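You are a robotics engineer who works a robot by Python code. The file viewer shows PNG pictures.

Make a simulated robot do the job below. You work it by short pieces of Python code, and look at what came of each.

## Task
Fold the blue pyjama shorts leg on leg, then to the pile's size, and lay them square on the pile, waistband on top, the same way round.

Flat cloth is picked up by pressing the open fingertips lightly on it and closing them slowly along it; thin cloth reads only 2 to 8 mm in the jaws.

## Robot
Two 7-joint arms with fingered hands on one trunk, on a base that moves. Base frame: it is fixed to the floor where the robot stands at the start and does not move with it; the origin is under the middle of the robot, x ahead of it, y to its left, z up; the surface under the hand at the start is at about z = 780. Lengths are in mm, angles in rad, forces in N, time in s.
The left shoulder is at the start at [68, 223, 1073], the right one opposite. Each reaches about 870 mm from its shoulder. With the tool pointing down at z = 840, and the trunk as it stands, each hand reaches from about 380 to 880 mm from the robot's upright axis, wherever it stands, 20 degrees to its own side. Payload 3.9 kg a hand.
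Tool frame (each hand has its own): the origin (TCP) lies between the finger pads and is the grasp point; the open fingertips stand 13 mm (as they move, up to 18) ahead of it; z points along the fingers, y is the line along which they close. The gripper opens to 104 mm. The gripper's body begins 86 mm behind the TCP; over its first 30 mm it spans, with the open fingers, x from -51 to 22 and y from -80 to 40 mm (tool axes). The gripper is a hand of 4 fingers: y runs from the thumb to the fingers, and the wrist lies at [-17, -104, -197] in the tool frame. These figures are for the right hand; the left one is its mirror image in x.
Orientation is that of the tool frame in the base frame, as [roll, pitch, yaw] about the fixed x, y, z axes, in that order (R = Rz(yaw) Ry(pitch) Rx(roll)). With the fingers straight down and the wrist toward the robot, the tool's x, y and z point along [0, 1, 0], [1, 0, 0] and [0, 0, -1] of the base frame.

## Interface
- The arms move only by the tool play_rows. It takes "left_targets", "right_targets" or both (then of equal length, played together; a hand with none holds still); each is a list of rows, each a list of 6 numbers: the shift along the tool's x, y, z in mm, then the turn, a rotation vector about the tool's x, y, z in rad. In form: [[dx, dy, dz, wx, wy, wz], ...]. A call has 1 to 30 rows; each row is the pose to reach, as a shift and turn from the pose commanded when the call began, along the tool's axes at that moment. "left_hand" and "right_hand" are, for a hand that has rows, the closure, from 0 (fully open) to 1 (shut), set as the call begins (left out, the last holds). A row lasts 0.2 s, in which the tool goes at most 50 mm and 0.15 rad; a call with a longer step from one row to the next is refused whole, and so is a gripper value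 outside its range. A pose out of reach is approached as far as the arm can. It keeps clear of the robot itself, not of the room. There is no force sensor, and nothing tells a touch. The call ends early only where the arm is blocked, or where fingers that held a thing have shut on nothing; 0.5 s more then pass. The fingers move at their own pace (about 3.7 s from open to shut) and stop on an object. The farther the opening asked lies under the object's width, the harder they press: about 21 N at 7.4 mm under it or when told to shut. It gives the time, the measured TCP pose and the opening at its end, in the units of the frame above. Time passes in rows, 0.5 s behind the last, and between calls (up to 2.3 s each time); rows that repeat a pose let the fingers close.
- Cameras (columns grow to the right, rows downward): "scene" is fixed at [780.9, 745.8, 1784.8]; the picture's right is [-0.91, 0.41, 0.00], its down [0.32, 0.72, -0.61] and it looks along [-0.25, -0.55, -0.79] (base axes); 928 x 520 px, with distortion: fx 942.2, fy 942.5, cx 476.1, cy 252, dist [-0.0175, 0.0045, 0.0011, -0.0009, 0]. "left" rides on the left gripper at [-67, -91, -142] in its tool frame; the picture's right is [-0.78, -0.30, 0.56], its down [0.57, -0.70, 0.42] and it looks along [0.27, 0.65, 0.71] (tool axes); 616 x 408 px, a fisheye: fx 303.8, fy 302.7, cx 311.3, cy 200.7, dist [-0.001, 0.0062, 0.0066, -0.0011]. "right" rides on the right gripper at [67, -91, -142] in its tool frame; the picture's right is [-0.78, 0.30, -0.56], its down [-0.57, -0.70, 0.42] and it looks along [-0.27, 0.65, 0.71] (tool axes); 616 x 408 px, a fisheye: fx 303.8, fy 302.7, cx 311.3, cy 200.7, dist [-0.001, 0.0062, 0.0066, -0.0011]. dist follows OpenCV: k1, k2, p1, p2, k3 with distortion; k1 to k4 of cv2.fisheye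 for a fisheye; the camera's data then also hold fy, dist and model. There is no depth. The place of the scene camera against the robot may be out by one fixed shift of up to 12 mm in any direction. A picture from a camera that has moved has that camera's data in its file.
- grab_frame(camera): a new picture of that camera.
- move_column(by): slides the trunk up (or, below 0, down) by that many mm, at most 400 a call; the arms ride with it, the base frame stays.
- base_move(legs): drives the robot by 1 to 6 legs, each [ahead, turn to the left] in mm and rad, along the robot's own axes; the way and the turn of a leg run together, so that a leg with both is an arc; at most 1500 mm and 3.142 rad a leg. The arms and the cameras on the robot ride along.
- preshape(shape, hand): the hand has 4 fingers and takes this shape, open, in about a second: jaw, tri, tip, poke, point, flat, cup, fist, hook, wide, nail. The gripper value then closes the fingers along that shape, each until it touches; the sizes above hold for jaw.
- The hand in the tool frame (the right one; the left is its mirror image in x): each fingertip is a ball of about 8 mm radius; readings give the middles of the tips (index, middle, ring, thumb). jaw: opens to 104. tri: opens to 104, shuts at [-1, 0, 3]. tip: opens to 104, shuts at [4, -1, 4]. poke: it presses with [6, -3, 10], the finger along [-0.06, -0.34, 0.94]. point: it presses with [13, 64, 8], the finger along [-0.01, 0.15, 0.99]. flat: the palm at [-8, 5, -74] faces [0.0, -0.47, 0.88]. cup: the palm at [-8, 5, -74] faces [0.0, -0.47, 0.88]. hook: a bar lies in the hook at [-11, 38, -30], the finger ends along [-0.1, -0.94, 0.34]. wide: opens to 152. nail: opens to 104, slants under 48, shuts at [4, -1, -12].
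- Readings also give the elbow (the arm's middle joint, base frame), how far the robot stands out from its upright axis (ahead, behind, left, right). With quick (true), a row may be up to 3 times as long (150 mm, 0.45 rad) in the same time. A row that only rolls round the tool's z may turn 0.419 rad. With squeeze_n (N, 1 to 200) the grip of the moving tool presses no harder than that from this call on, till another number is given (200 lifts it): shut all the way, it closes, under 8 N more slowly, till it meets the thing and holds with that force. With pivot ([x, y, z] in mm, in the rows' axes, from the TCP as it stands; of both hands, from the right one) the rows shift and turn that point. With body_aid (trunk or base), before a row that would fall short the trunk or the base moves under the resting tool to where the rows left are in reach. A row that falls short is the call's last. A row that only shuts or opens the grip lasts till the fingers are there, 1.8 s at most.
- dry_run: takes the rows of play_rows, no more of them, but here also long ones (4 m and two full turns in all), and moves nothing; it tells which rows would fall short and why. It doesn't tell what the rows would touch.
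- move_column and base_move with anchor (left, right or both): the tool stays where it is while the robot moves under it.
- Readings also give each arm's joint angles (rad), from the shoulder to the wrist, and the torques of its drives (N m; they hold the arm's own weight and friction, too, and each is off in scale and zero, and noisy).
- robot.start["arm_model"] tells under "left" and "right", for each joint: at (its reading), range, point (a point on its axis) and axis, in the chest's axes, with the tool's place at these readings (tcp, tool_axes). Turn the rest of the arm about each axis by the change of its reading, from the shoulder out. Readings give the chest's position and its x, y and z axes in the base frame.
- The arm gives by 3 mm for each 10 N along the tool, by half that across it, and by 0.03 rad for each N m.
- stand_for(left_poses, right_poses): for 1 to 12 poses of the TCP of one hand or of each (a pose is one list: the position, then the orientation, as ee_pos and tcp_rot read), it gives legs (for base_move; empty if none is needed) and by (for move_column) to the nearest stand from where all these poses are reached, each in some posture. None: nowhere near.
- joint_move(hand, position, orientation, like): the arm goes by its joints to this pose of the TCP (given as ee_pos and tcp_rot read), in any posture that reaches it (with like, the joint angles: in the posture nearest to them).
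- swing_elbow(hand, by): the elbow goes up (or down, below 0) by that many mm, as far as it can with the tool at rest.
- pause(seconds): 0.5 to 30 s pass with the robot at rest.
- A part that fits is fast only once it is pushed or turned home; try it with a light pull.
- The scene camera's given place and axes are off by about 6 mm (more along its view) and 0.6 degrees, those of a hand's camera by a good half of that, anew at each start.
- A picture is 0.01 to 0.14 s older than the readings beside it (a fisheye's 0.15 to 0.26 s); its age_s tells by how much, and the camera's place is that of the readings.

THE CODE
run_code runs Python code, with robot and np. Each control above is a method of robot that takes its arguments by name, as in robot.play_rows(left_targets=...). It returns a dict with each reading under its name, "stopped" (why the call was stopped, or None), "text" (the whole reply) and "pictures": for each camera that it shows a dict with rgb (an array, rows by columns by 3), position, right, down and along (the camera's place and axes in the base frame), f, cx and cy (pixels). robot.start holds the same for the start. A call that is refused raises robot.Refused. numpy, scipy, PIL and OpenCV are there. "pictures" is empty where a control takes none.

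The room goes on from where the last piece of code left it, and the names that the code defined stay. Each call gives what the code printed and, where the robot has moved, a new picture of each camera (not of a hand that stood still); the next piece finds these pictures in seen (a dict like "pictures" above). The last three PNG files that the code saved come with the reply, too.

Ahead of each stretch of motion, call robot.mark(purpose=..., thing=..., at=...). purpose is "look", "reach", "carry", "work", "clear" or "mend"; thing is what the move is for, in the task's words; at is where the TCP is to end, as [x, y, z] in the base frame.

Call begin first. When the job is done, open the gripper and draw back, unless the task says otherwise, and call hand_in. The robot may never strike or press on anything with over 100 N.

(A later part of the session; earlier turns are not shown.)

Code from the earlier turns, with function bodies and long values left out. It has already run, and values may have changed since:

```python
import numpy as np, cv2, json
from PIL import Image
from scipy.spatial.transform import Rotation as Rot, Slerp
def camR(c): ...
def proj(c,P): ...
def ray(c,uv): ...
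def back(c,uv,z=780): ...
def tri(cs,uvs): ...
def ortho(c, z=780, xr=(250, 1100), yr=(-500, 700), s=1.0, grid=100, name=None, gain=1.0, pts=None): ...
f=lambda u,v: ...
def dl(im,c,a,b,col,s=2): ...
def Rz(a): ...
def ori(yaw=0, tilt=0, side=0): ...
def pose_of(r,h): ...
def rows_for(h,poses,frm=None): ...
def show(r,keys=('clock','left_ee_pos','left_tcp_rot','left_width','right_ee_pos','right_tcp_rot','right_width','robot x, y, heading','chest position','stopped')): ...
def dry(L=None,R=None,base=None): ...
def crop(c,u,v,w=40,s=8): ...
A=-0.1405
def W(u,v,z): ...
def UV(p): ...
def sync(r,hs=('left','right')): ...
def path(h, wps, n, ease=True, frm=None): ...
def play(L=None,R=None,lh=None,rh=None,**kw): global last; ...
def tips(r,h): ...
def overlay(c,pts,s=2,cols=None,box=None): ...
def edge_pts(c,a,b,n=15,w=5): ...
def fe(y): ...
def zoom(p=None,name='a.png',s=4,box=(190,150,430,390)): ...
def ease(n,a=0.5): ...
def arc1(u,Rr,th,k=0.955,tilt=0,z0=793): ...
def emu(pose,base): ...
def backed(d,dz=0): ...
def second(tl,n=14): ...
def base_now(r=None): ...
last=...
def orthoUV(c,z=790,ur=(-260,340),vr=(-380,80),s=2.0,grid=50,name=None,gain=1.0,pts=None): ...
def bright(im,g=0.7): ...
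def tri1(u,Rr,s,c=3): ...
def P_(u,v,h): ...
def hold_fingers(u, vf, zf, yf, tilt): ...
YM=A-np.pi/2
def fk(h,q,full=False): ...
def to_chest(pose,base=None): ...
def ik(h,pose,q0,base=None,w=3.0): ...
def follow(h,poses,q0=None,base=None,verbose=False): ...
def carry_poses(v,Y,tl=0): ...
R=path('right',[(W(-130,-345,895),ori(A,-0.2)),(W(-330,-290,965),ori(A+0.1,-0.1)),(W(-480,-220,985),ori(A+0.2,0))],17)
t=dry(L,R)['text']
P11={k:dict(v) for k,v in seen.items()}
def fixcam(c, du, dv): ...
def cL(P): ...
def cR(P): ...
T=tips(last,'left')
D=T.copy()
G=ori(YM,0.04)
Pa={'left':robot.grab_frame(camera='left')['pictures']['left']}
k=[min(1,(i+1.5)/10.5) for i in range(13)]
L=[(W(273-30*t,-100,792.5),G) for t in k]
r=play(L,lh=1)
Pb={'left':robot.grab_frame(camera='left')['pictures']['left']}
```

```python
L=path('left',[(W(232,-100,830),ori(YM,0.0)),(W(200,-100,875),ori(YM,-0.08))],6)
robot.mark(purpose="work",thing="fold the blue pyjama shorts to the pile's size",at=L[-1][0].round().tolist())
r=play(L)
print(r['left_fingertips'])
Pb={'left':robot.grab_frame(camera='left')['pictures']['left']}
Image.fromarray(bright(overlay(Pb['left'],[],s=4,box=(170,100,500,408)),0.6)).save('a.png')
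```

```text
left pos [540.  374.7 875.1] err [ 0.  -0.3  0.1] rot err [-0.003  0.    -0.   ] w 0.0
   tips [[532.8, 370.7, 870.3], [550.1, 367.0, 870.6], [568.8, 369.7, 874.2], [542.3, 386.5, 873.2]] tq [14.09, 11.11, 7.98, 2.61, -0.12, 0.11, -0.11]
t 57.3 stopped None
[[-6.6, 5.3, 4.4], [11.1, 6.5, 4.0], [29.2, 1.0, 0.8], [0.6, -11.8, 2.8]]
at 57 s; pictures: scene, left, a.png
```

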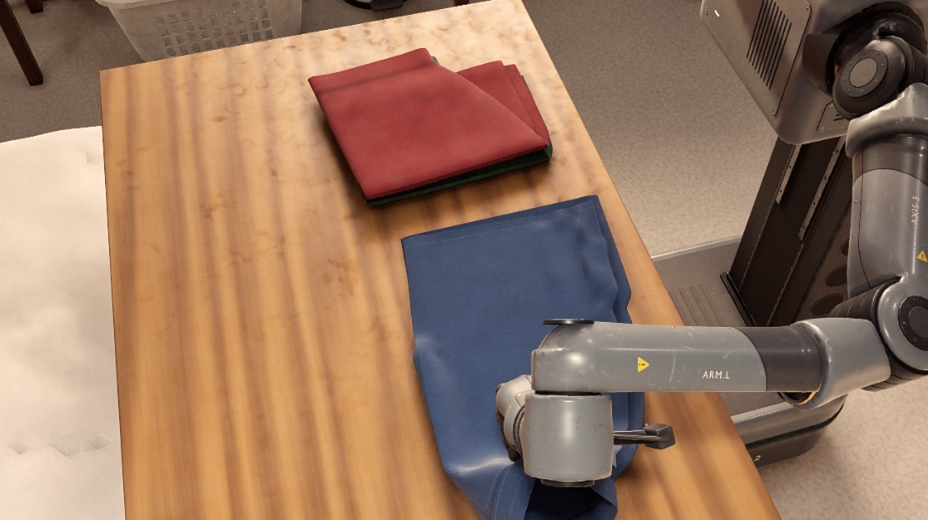

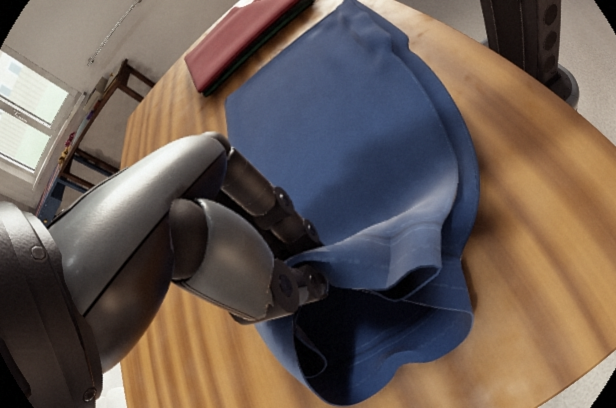

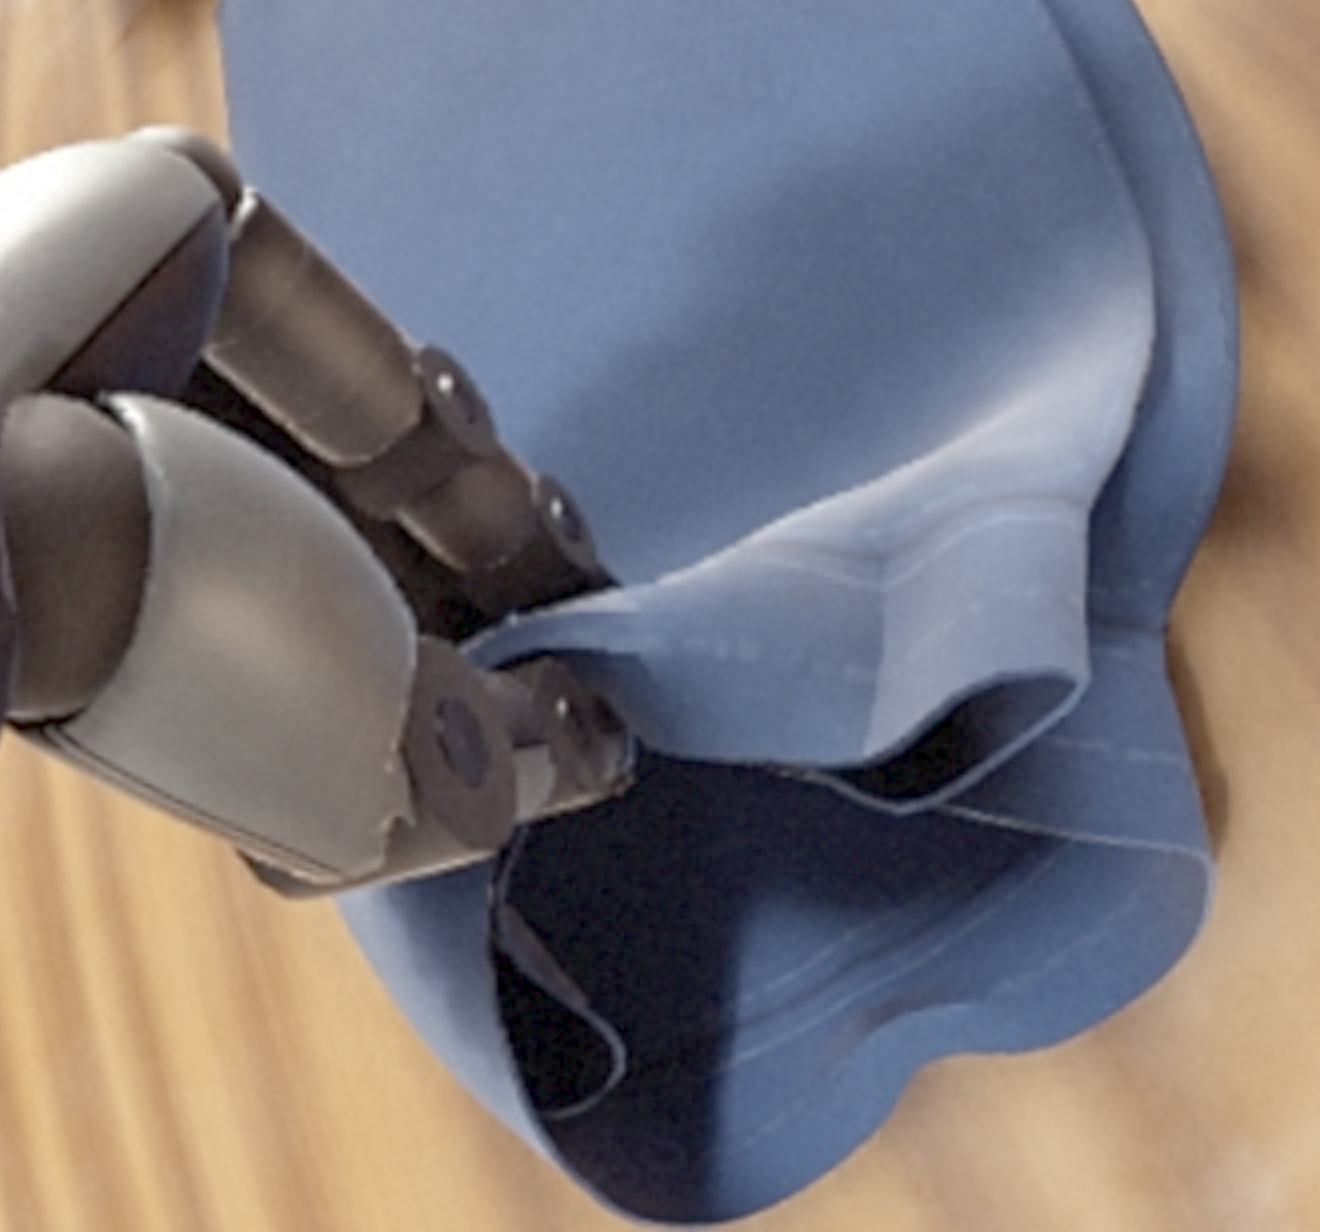

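```python
L=path('left',[(W(236,-100,835),ori(YM,0.0)),(W(247,-100,803),ori(YM,0.04))],7)
robot.mark(purpose="mend",thing="waistband of the blue pyjama shorts",at=L[-1][0].round().tolist())
r=play(L)
k=[min(1,(i+1.0)/11.5) for i in range(12)]
L=[(W(247+35*t,-100,803+3*t),ori(YM,0.04+0.035*t)) for t in k]
r=play(L,lh=0.36)
print(r['left_fingertips'],UV(tips(r,'left')))
Pb={'left':robot.grab_frame(camera='left')['pictures']['left']}
T=tips(last,'left'); D=T.copy(); D[:,2]=791
Image.fromarray(bright(overlay(cL(Pb),list(D),s=4,box=(170,100,500,408)),0.6)).save('a.png')
orthoUV(cL(Pb),z=786,name='b.png',gain=1.4,ur=(100,380),vr=(-280,40),s=3.5,pts=UV(D));
```

```text
left pos [546.9 421.  803.4] err [ 0.3 -0.6  0.4] rot err [ 0.001 -0.002 -0.   ] w 0.0
   tips [[539.6, 416.5, 799.2], [557.0, 412.9, 799.7], [575.7, 415.9, 802.7], [549.1, 432.5, 800.1]] tq [13.9, 12.39, 5.98, 3.37, -0.22, -0.11, 0.01]
t 59.3 stopped None
left pos [552.4 455.3 806.1] err [ 0.9 -0.9  0.1] rot err [-0.002 -0.004  0.001] w 63.5
   tips [[536.1, 415.0, 806.0], [557.8, 413.5, 805.2], [579.3, 410.7, 808.3], [558.1, 495.7, 799.8]] tq [15.35, 11.2, 4.2, 4.02, -0.04, -0.22, -0.09]
t 62.0 stopped None
[[-10.6, 42.0, 3.3], [11.1, 40.5, 4.1], [32.8, 40.5, 1.0], [0.0, -41.2, 3.2]] [[ 239.06824066 -109.49213181]
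 [ 240.53518235  -87.79083169]
 [ 240.8049184   -66.10374911]
 [ 322.04781218  -98.99160788]]
at 62 s; pictures: scene, left, a.png, b.png
```

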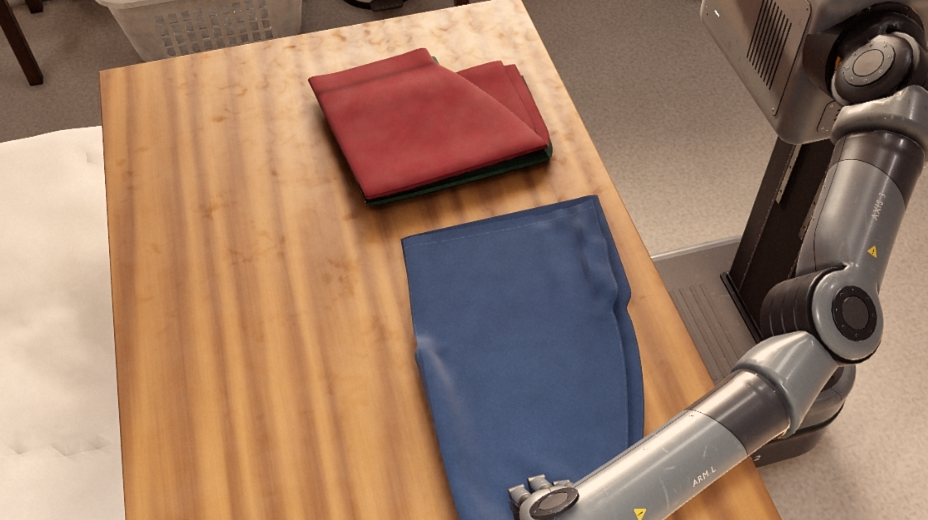

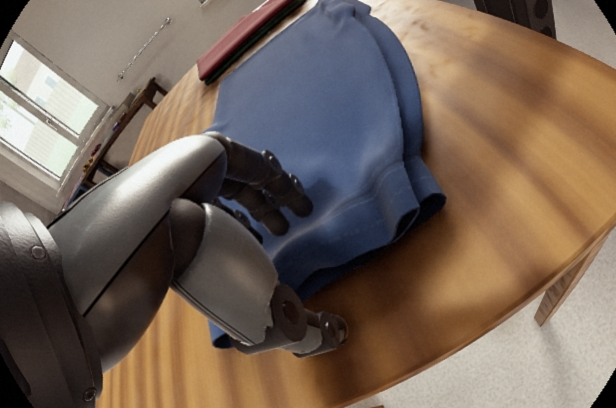

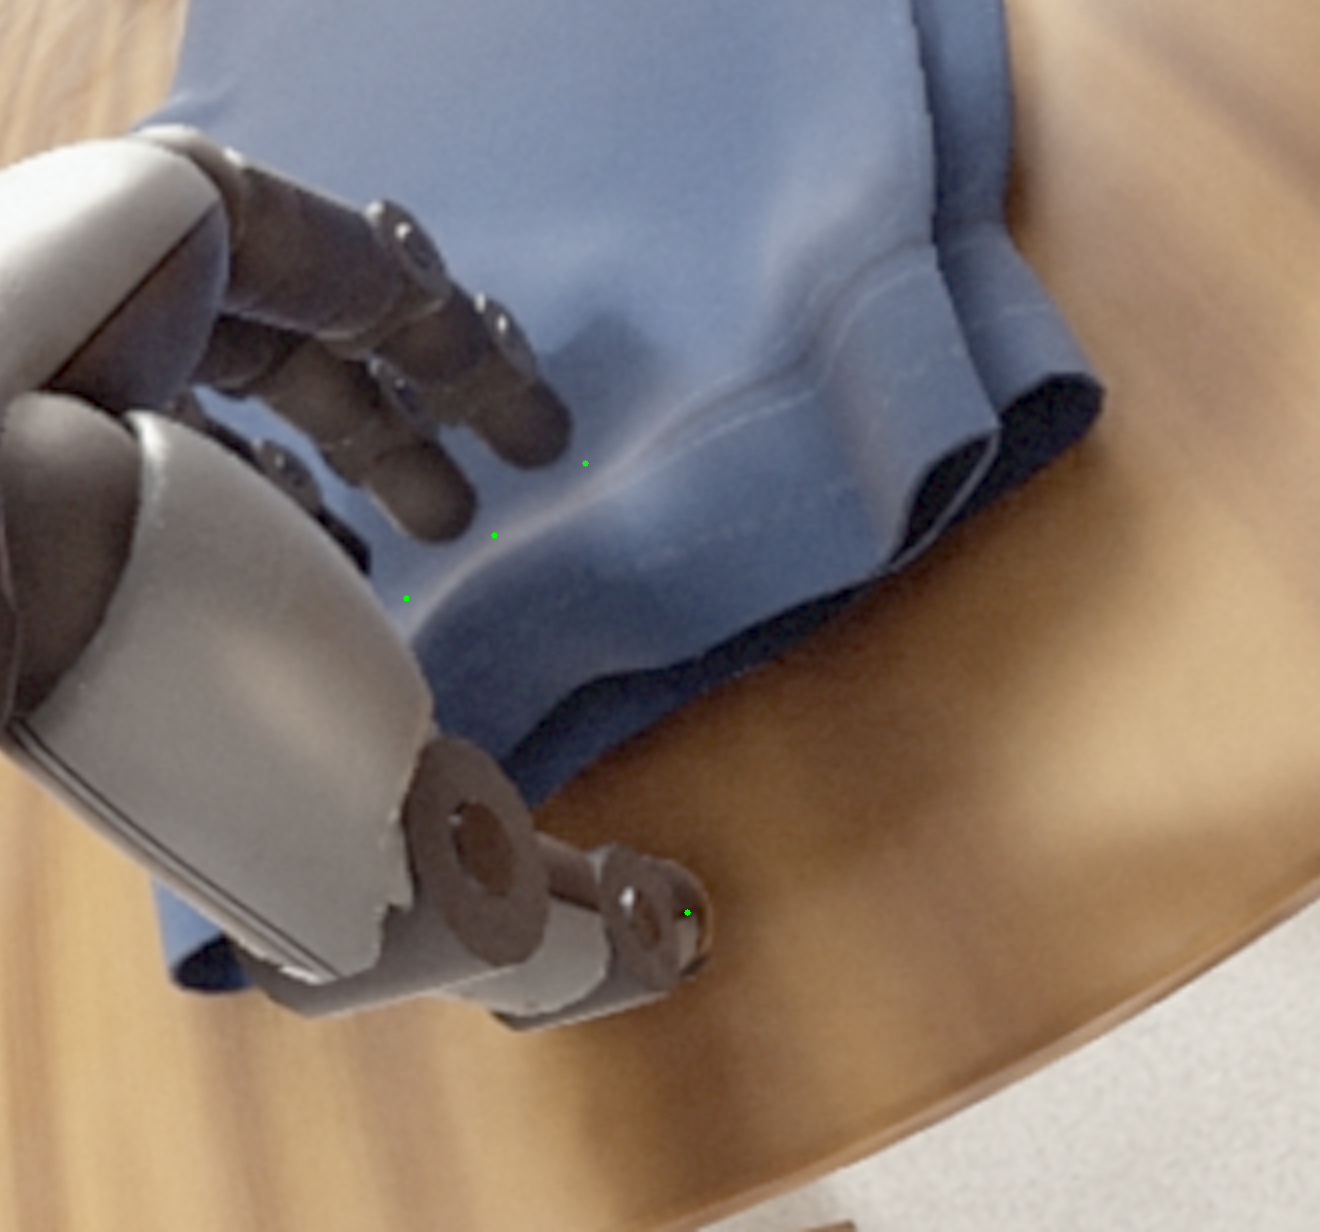

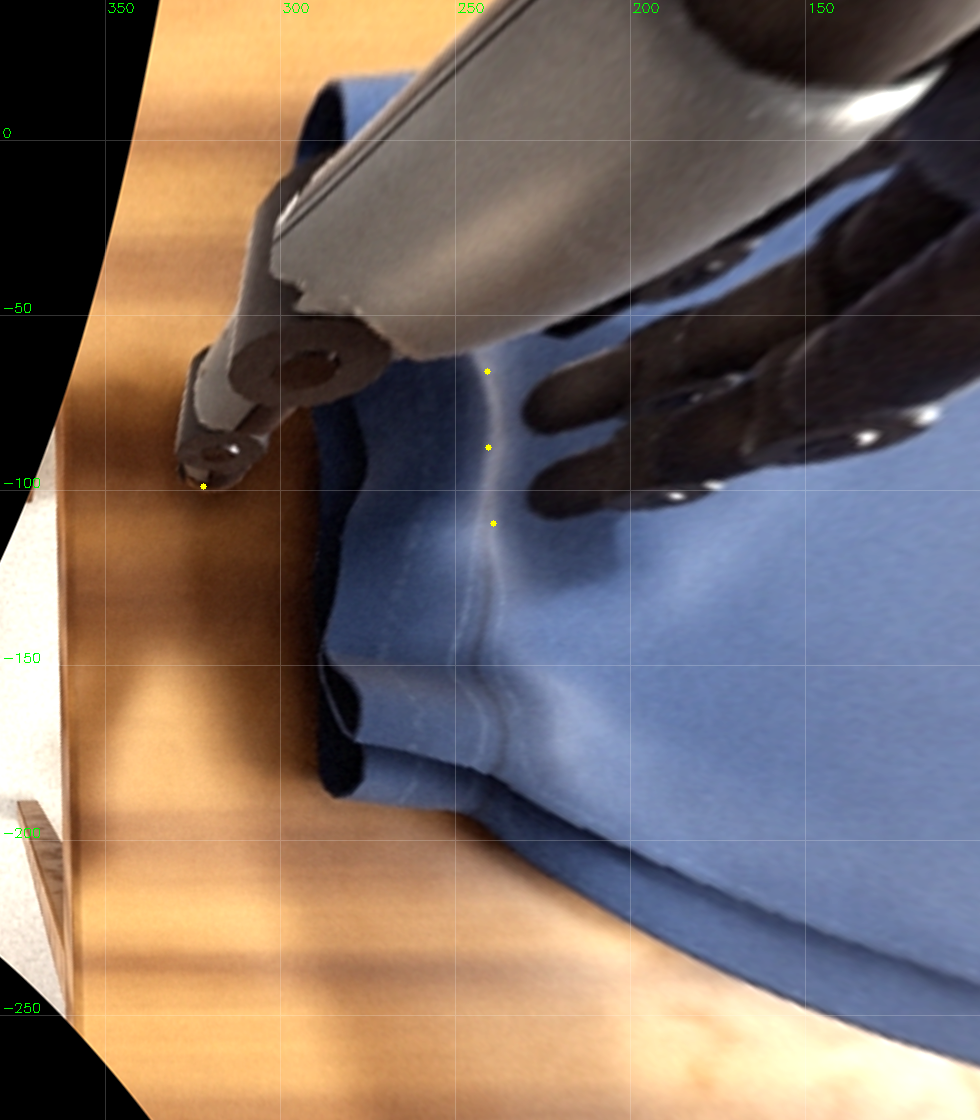

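```python
def pinch_pose(Y,uf,v,zf,w,dz,inner='fingers',cap=0.24):
    # inner tips stay at (uf,v,zf); the outer ones run dz lower
    d=w+19
    if inner=='fingers':
        t=min(cap,np.arcsin((dz+1.1)/d)); M=ori(Y,t); tip=np.array([0,w/2+9-3*max(0,1-w/20),3.9])
    else:
        t=-min(cap,np.arcsin((dz-1.1)/d)); M=ori(Y,t); tip=np.array([0,-w/2-9-3*max(0,1-w/20),2.8])
    return (W(uf,v,zf)-M@tip,M)
w0=63.5
L=path('left',[pinch_pose(YM,226,-100,790,w0,4.8)],4)
robot.mark(purpose="mend",thing="pinch all layers of the waistband of the blue pyjama shorts",at=L[-1][0].round().tolist())
r=play(L)
print(r['left_fingertips'])
Pa={'left':robot.grab_frame(camera='left')['pictures']['left']}
L=[pinch_pose(YM,226,-100,790,max(0,w0-5.7*(i+1.5)),4.8) for i in range(14)]
print(dry(L)['text'].split('left fingertips')[0])
r=play(L,lh=1)
print(r['left_fingertips'])
Pb={'left':robot.grab_frame(camera='left')['pictures']['left']}
Image.fromarray(np.hstack([bright(overlay(P['left'],[],s=4,box=(240,120,470,400)),0.55) for P in(Pa,Pb)])).save('a.png')
```

```text
left pos [550.2 442.1 798.2] err [0.8 0.8 7.2] rot err [ 0.011 -0.009  0.003] w 69.2
   tips [[533.9, 401.8, 797.3], [555.3, 401.0, 795.5], [577.1, 397.5, 799.8], [556.4, 488.9, 792.5]] tq [9.59, 7.07, 2.81, 3.15, 0.64, 0.36, -0.11]
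t 63.2 stopped None
[[-10.6, 42.0, 3.3], [10.7, 39.8, 5.2], [32.8, 40.5, 1.0], [-0.3, -47.5, 2.9]]
every row is in reach

left pos [545.9 411.1 803.5] err [ 1.3  3.6 11.1] rot err [ 0.034 -0.01   0.004] w 8.2
   tips [[538.7, 411.3, 800.4], [557.2, 409.3, 799.8], [574.1, 407.1, 803.9], [551.1, 443.4, 793.5]] tq [7.34, 1.86, 1.03, 2.4, 0.87, 0.35, -0.26]
t 66.5 stopped None
[[-7.2, 0.1, 3.2], [11.4, -0.5, 3.7], [28.5, 0.2, -0.2], [0.7, -34.1, 3.1]]
at 67 s; pictures: scene, left, a.png
```

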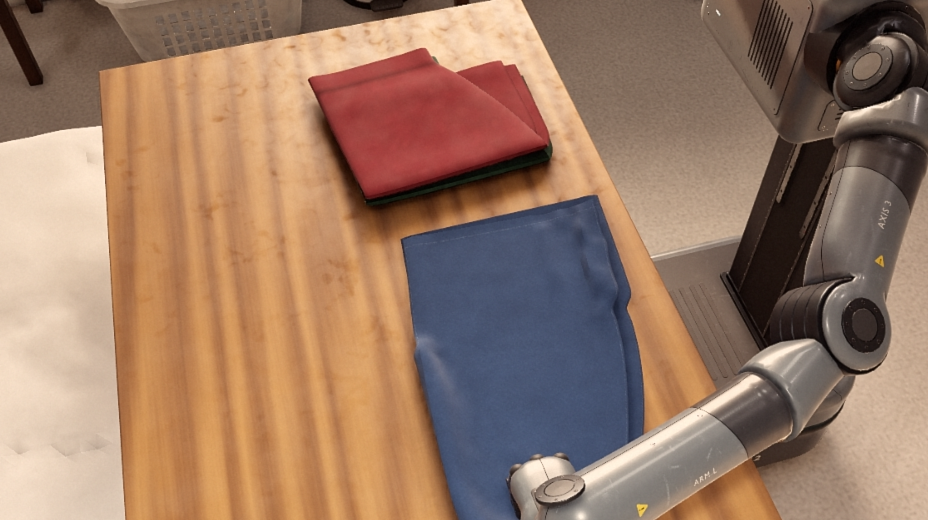

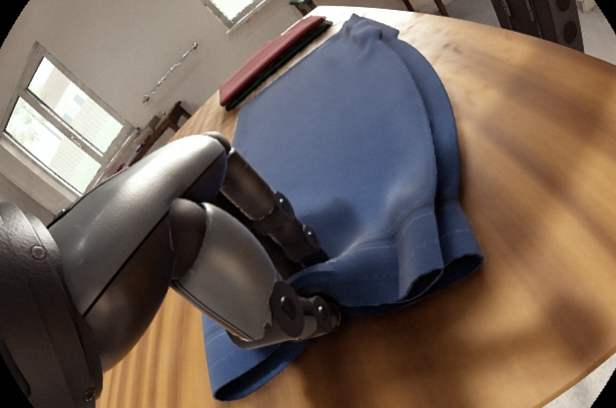

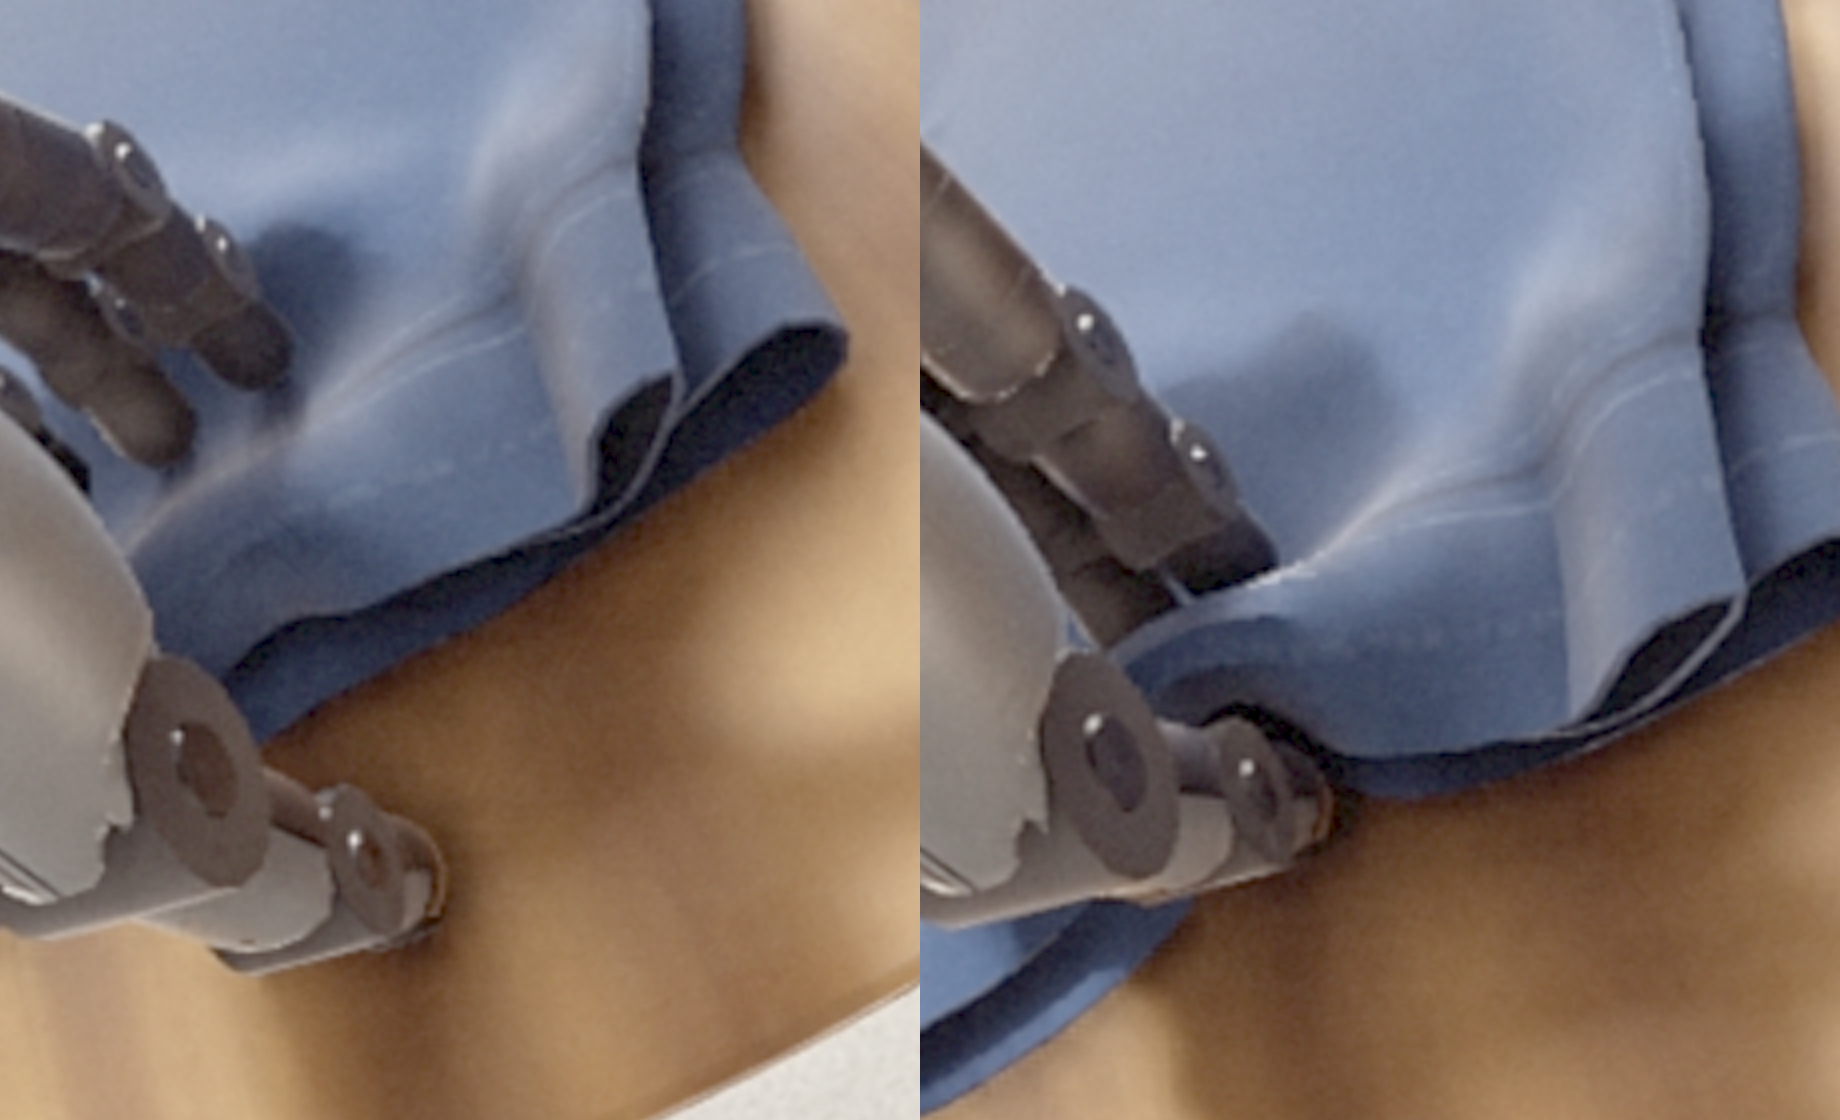

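```python
L=path('left',[(W(237,-100,796.5),ori(YM,0.14))],4); L+=[L[-1]]*2
r=play(L,lh=1)
print(r['left_fingertips'])
Pb={'left':robot.grab_frame(camera='left')['pictures']['left']}
Image.fromarray(bright(overlay(Pb['left'],[],s=5,box=(220,160,490,400)),0.55)).save('a.png')
```

```text
left pos [546.  409.7 801.1] err [ 0.8 -2.   4.6] rot err [-0.005 -0.004 -0.004] w 0.0
   tips [[538.9, 409.6, 797.7], [556.8, 405.1, 797.6], [574.2, 405.4, 801.5], [550.5, 428.0, 796.2]] tq [9.98, 10.88, 3.85, 2.61, -0.92, 0.03, -0.12]
t 68.8 stopped None
[[-7.0, 0.6, 3.5], [11.3, 2.5, 4.0], [28.5, 0.2, -0.2], [1.8, -19.3, 2.2]]
at 69 s; pictures: scene, left, a.png
```

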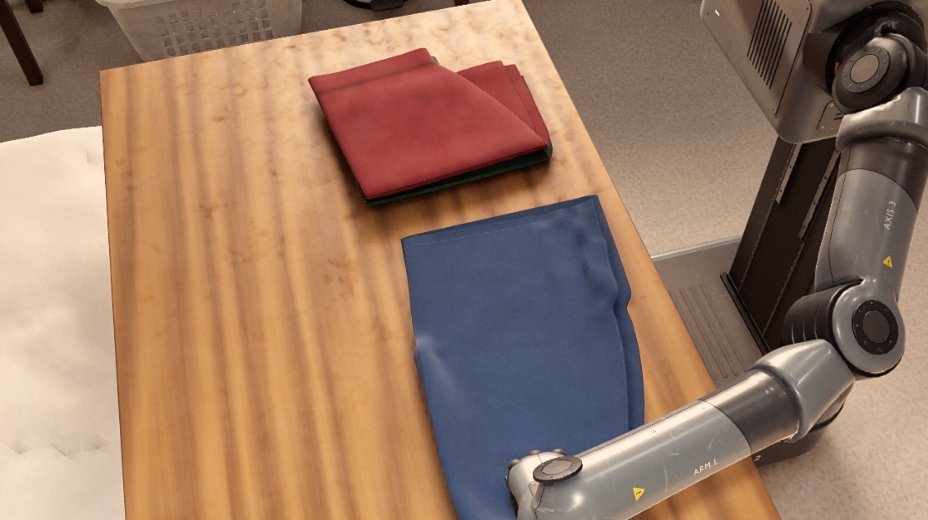

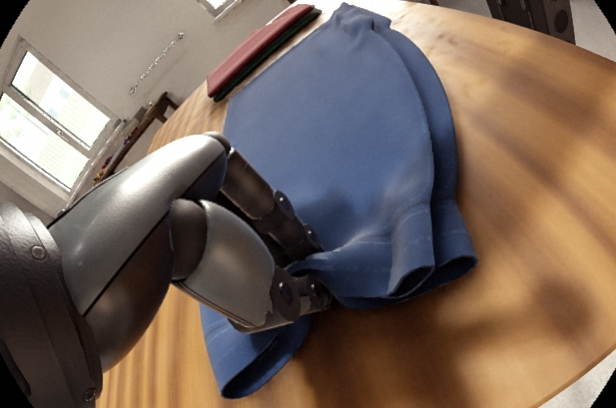

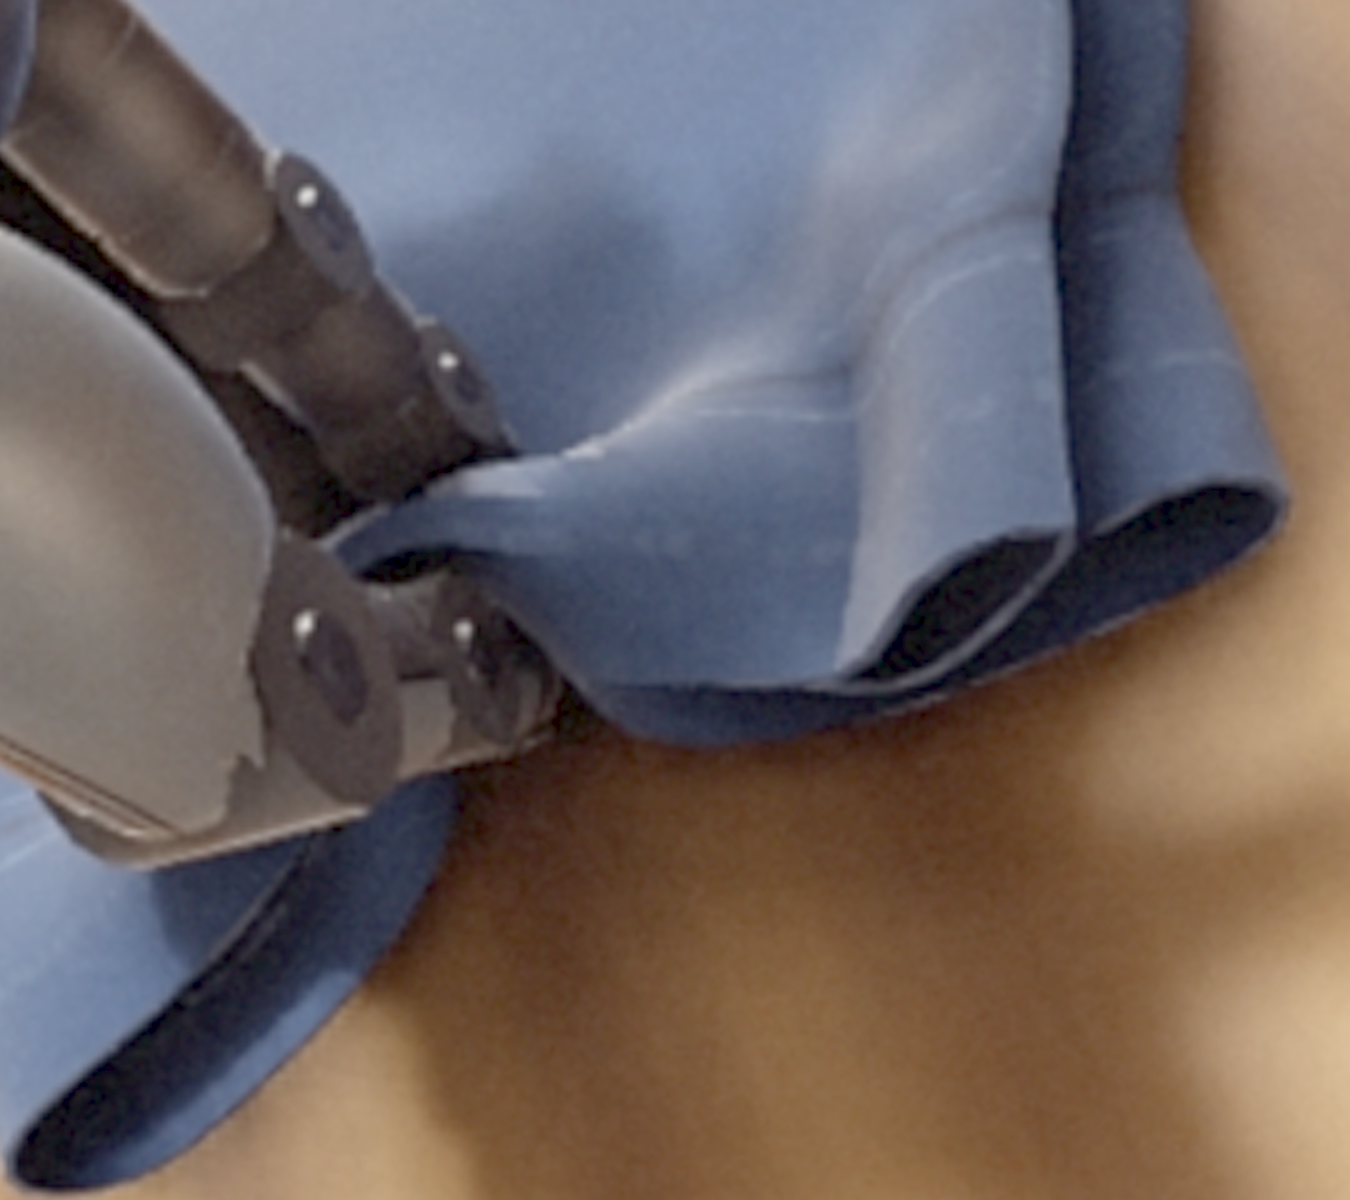

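```python
L=path('left',[(W(228,-100,832),ori(YM,0.08)),(W(185,-100,885),ori(YM,-0.08))],7)
robot.mark(purpose="work",thing="fold the blue pyjama shorts to the pile's size",at=L[-1][0].round().tolist())
r=play(L)
print(r['left_fingertips'])
Pb={'left':robot.grab_frame(camera='left')['pictures']['left']}
Image.fromarray(bright(overlay(Pb['left'],[],s=4,box=(170,100,500,408)),0.6)).save('a.png')
```

```text
left pos [538.5 359.2 885. ] err [ 0.6 -1.   0. ] rot err [-0.004  0.004  0.005] w 0.0
   tips [[532.2, 360.2, 881.1], [549.2, 355.9, 880.4], [566.7, 354.9, 883.8], [542.8, 377.0, 883.4]] tq [13.65, 11.03, 8.37, 2.3, -0.01, 0.1, -0.09]
t 70.6 stopped None
[[-6.4, 0.2, 3.9], [11.1, 2.2, 4.4], [28.5, 0.5, 1.1], [1.9, -18.0, 3.0]]
at 71 s; pictures: scene, left, a.png
```

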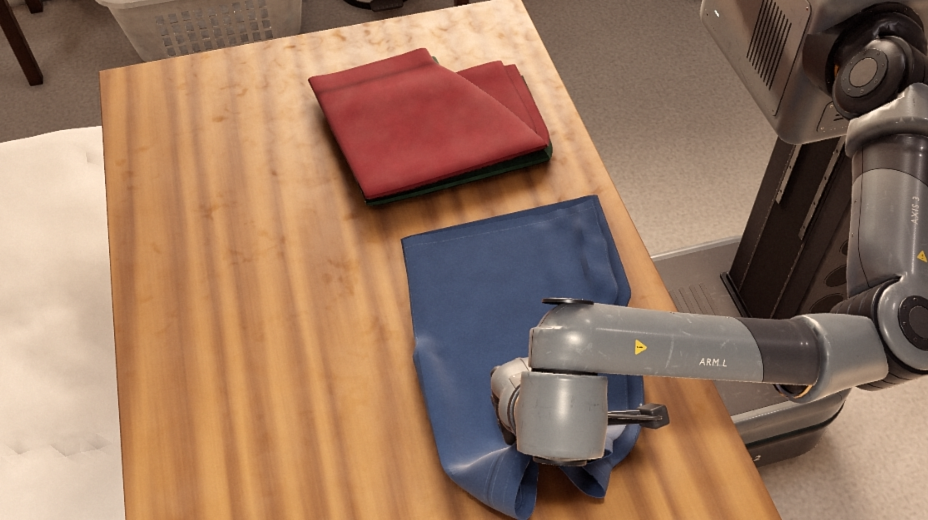

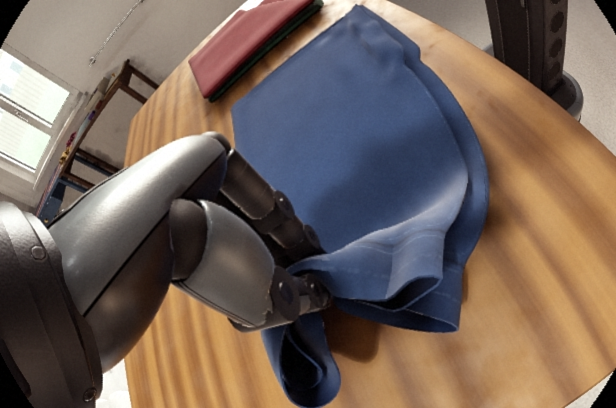

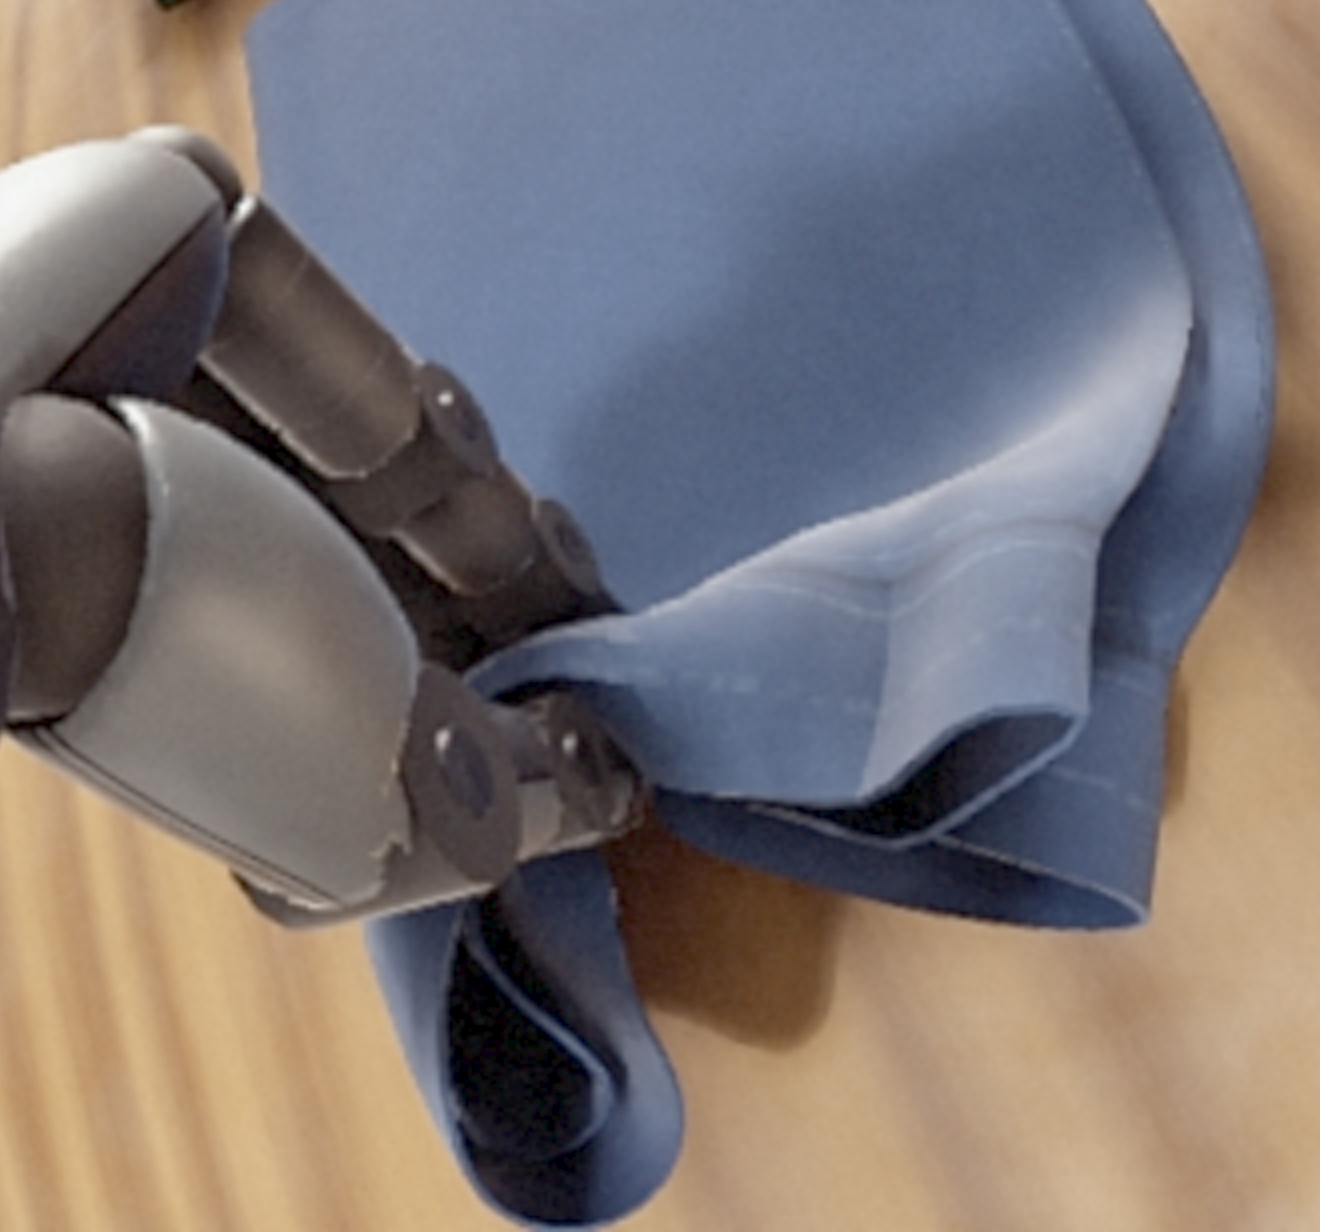

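```python
L=path('left',[(W(105,-100,955),ori(YM,-0.3)),(W(30,-100,1003),ori(YM,-0.55))],10)
t=dry(L)['text'];print(t)
if t.startswith('every'):
    r=play(L)
    Pb={k:robot.grab_frame(camera=k)['pictures'][k] for k in('left','scene','right')}
    Image.fromarray(np.hstack([bright(overlay(Pb['left'],[],s=3,box=(170,60,500,408)),0.6),bright(overlay(Pb['scene'],[],s=3,box=(380,152,700,500)),0.6)])).save('a.png')
    Image.fromarray(bright(overlay(Pb['right'],[],s=4,box=(0,0,300,240)),0.6)).save('b.png')
```

```text
every row is in reach
left fingertips at the last pose, as now bent (base frame): [[510.0, 209.0, 1000.0], [527.0, 205.0, 999.0], [545.0, 202.0, 1002.0], [521.0, 223.0, 1010.0]]
left pos [ 516.6  206.  1003.2] err [ 0.4 -0.7  0.2] rot err [-0.003 -0.003  0.002] w 0.0
   tips [[510.5, 208.7, 999.7], [527.7, 204.9, 998.3], [544.9, 201.6, 1003.1], [520.8, 222.5, 1010.0]] tq [15.92, 6.42, 8.91, -0.54, -0.68, 0.14, -0.13]
t 73.6 stopped None
at 74 s; pictures: scene, left, a.png, b.png
```

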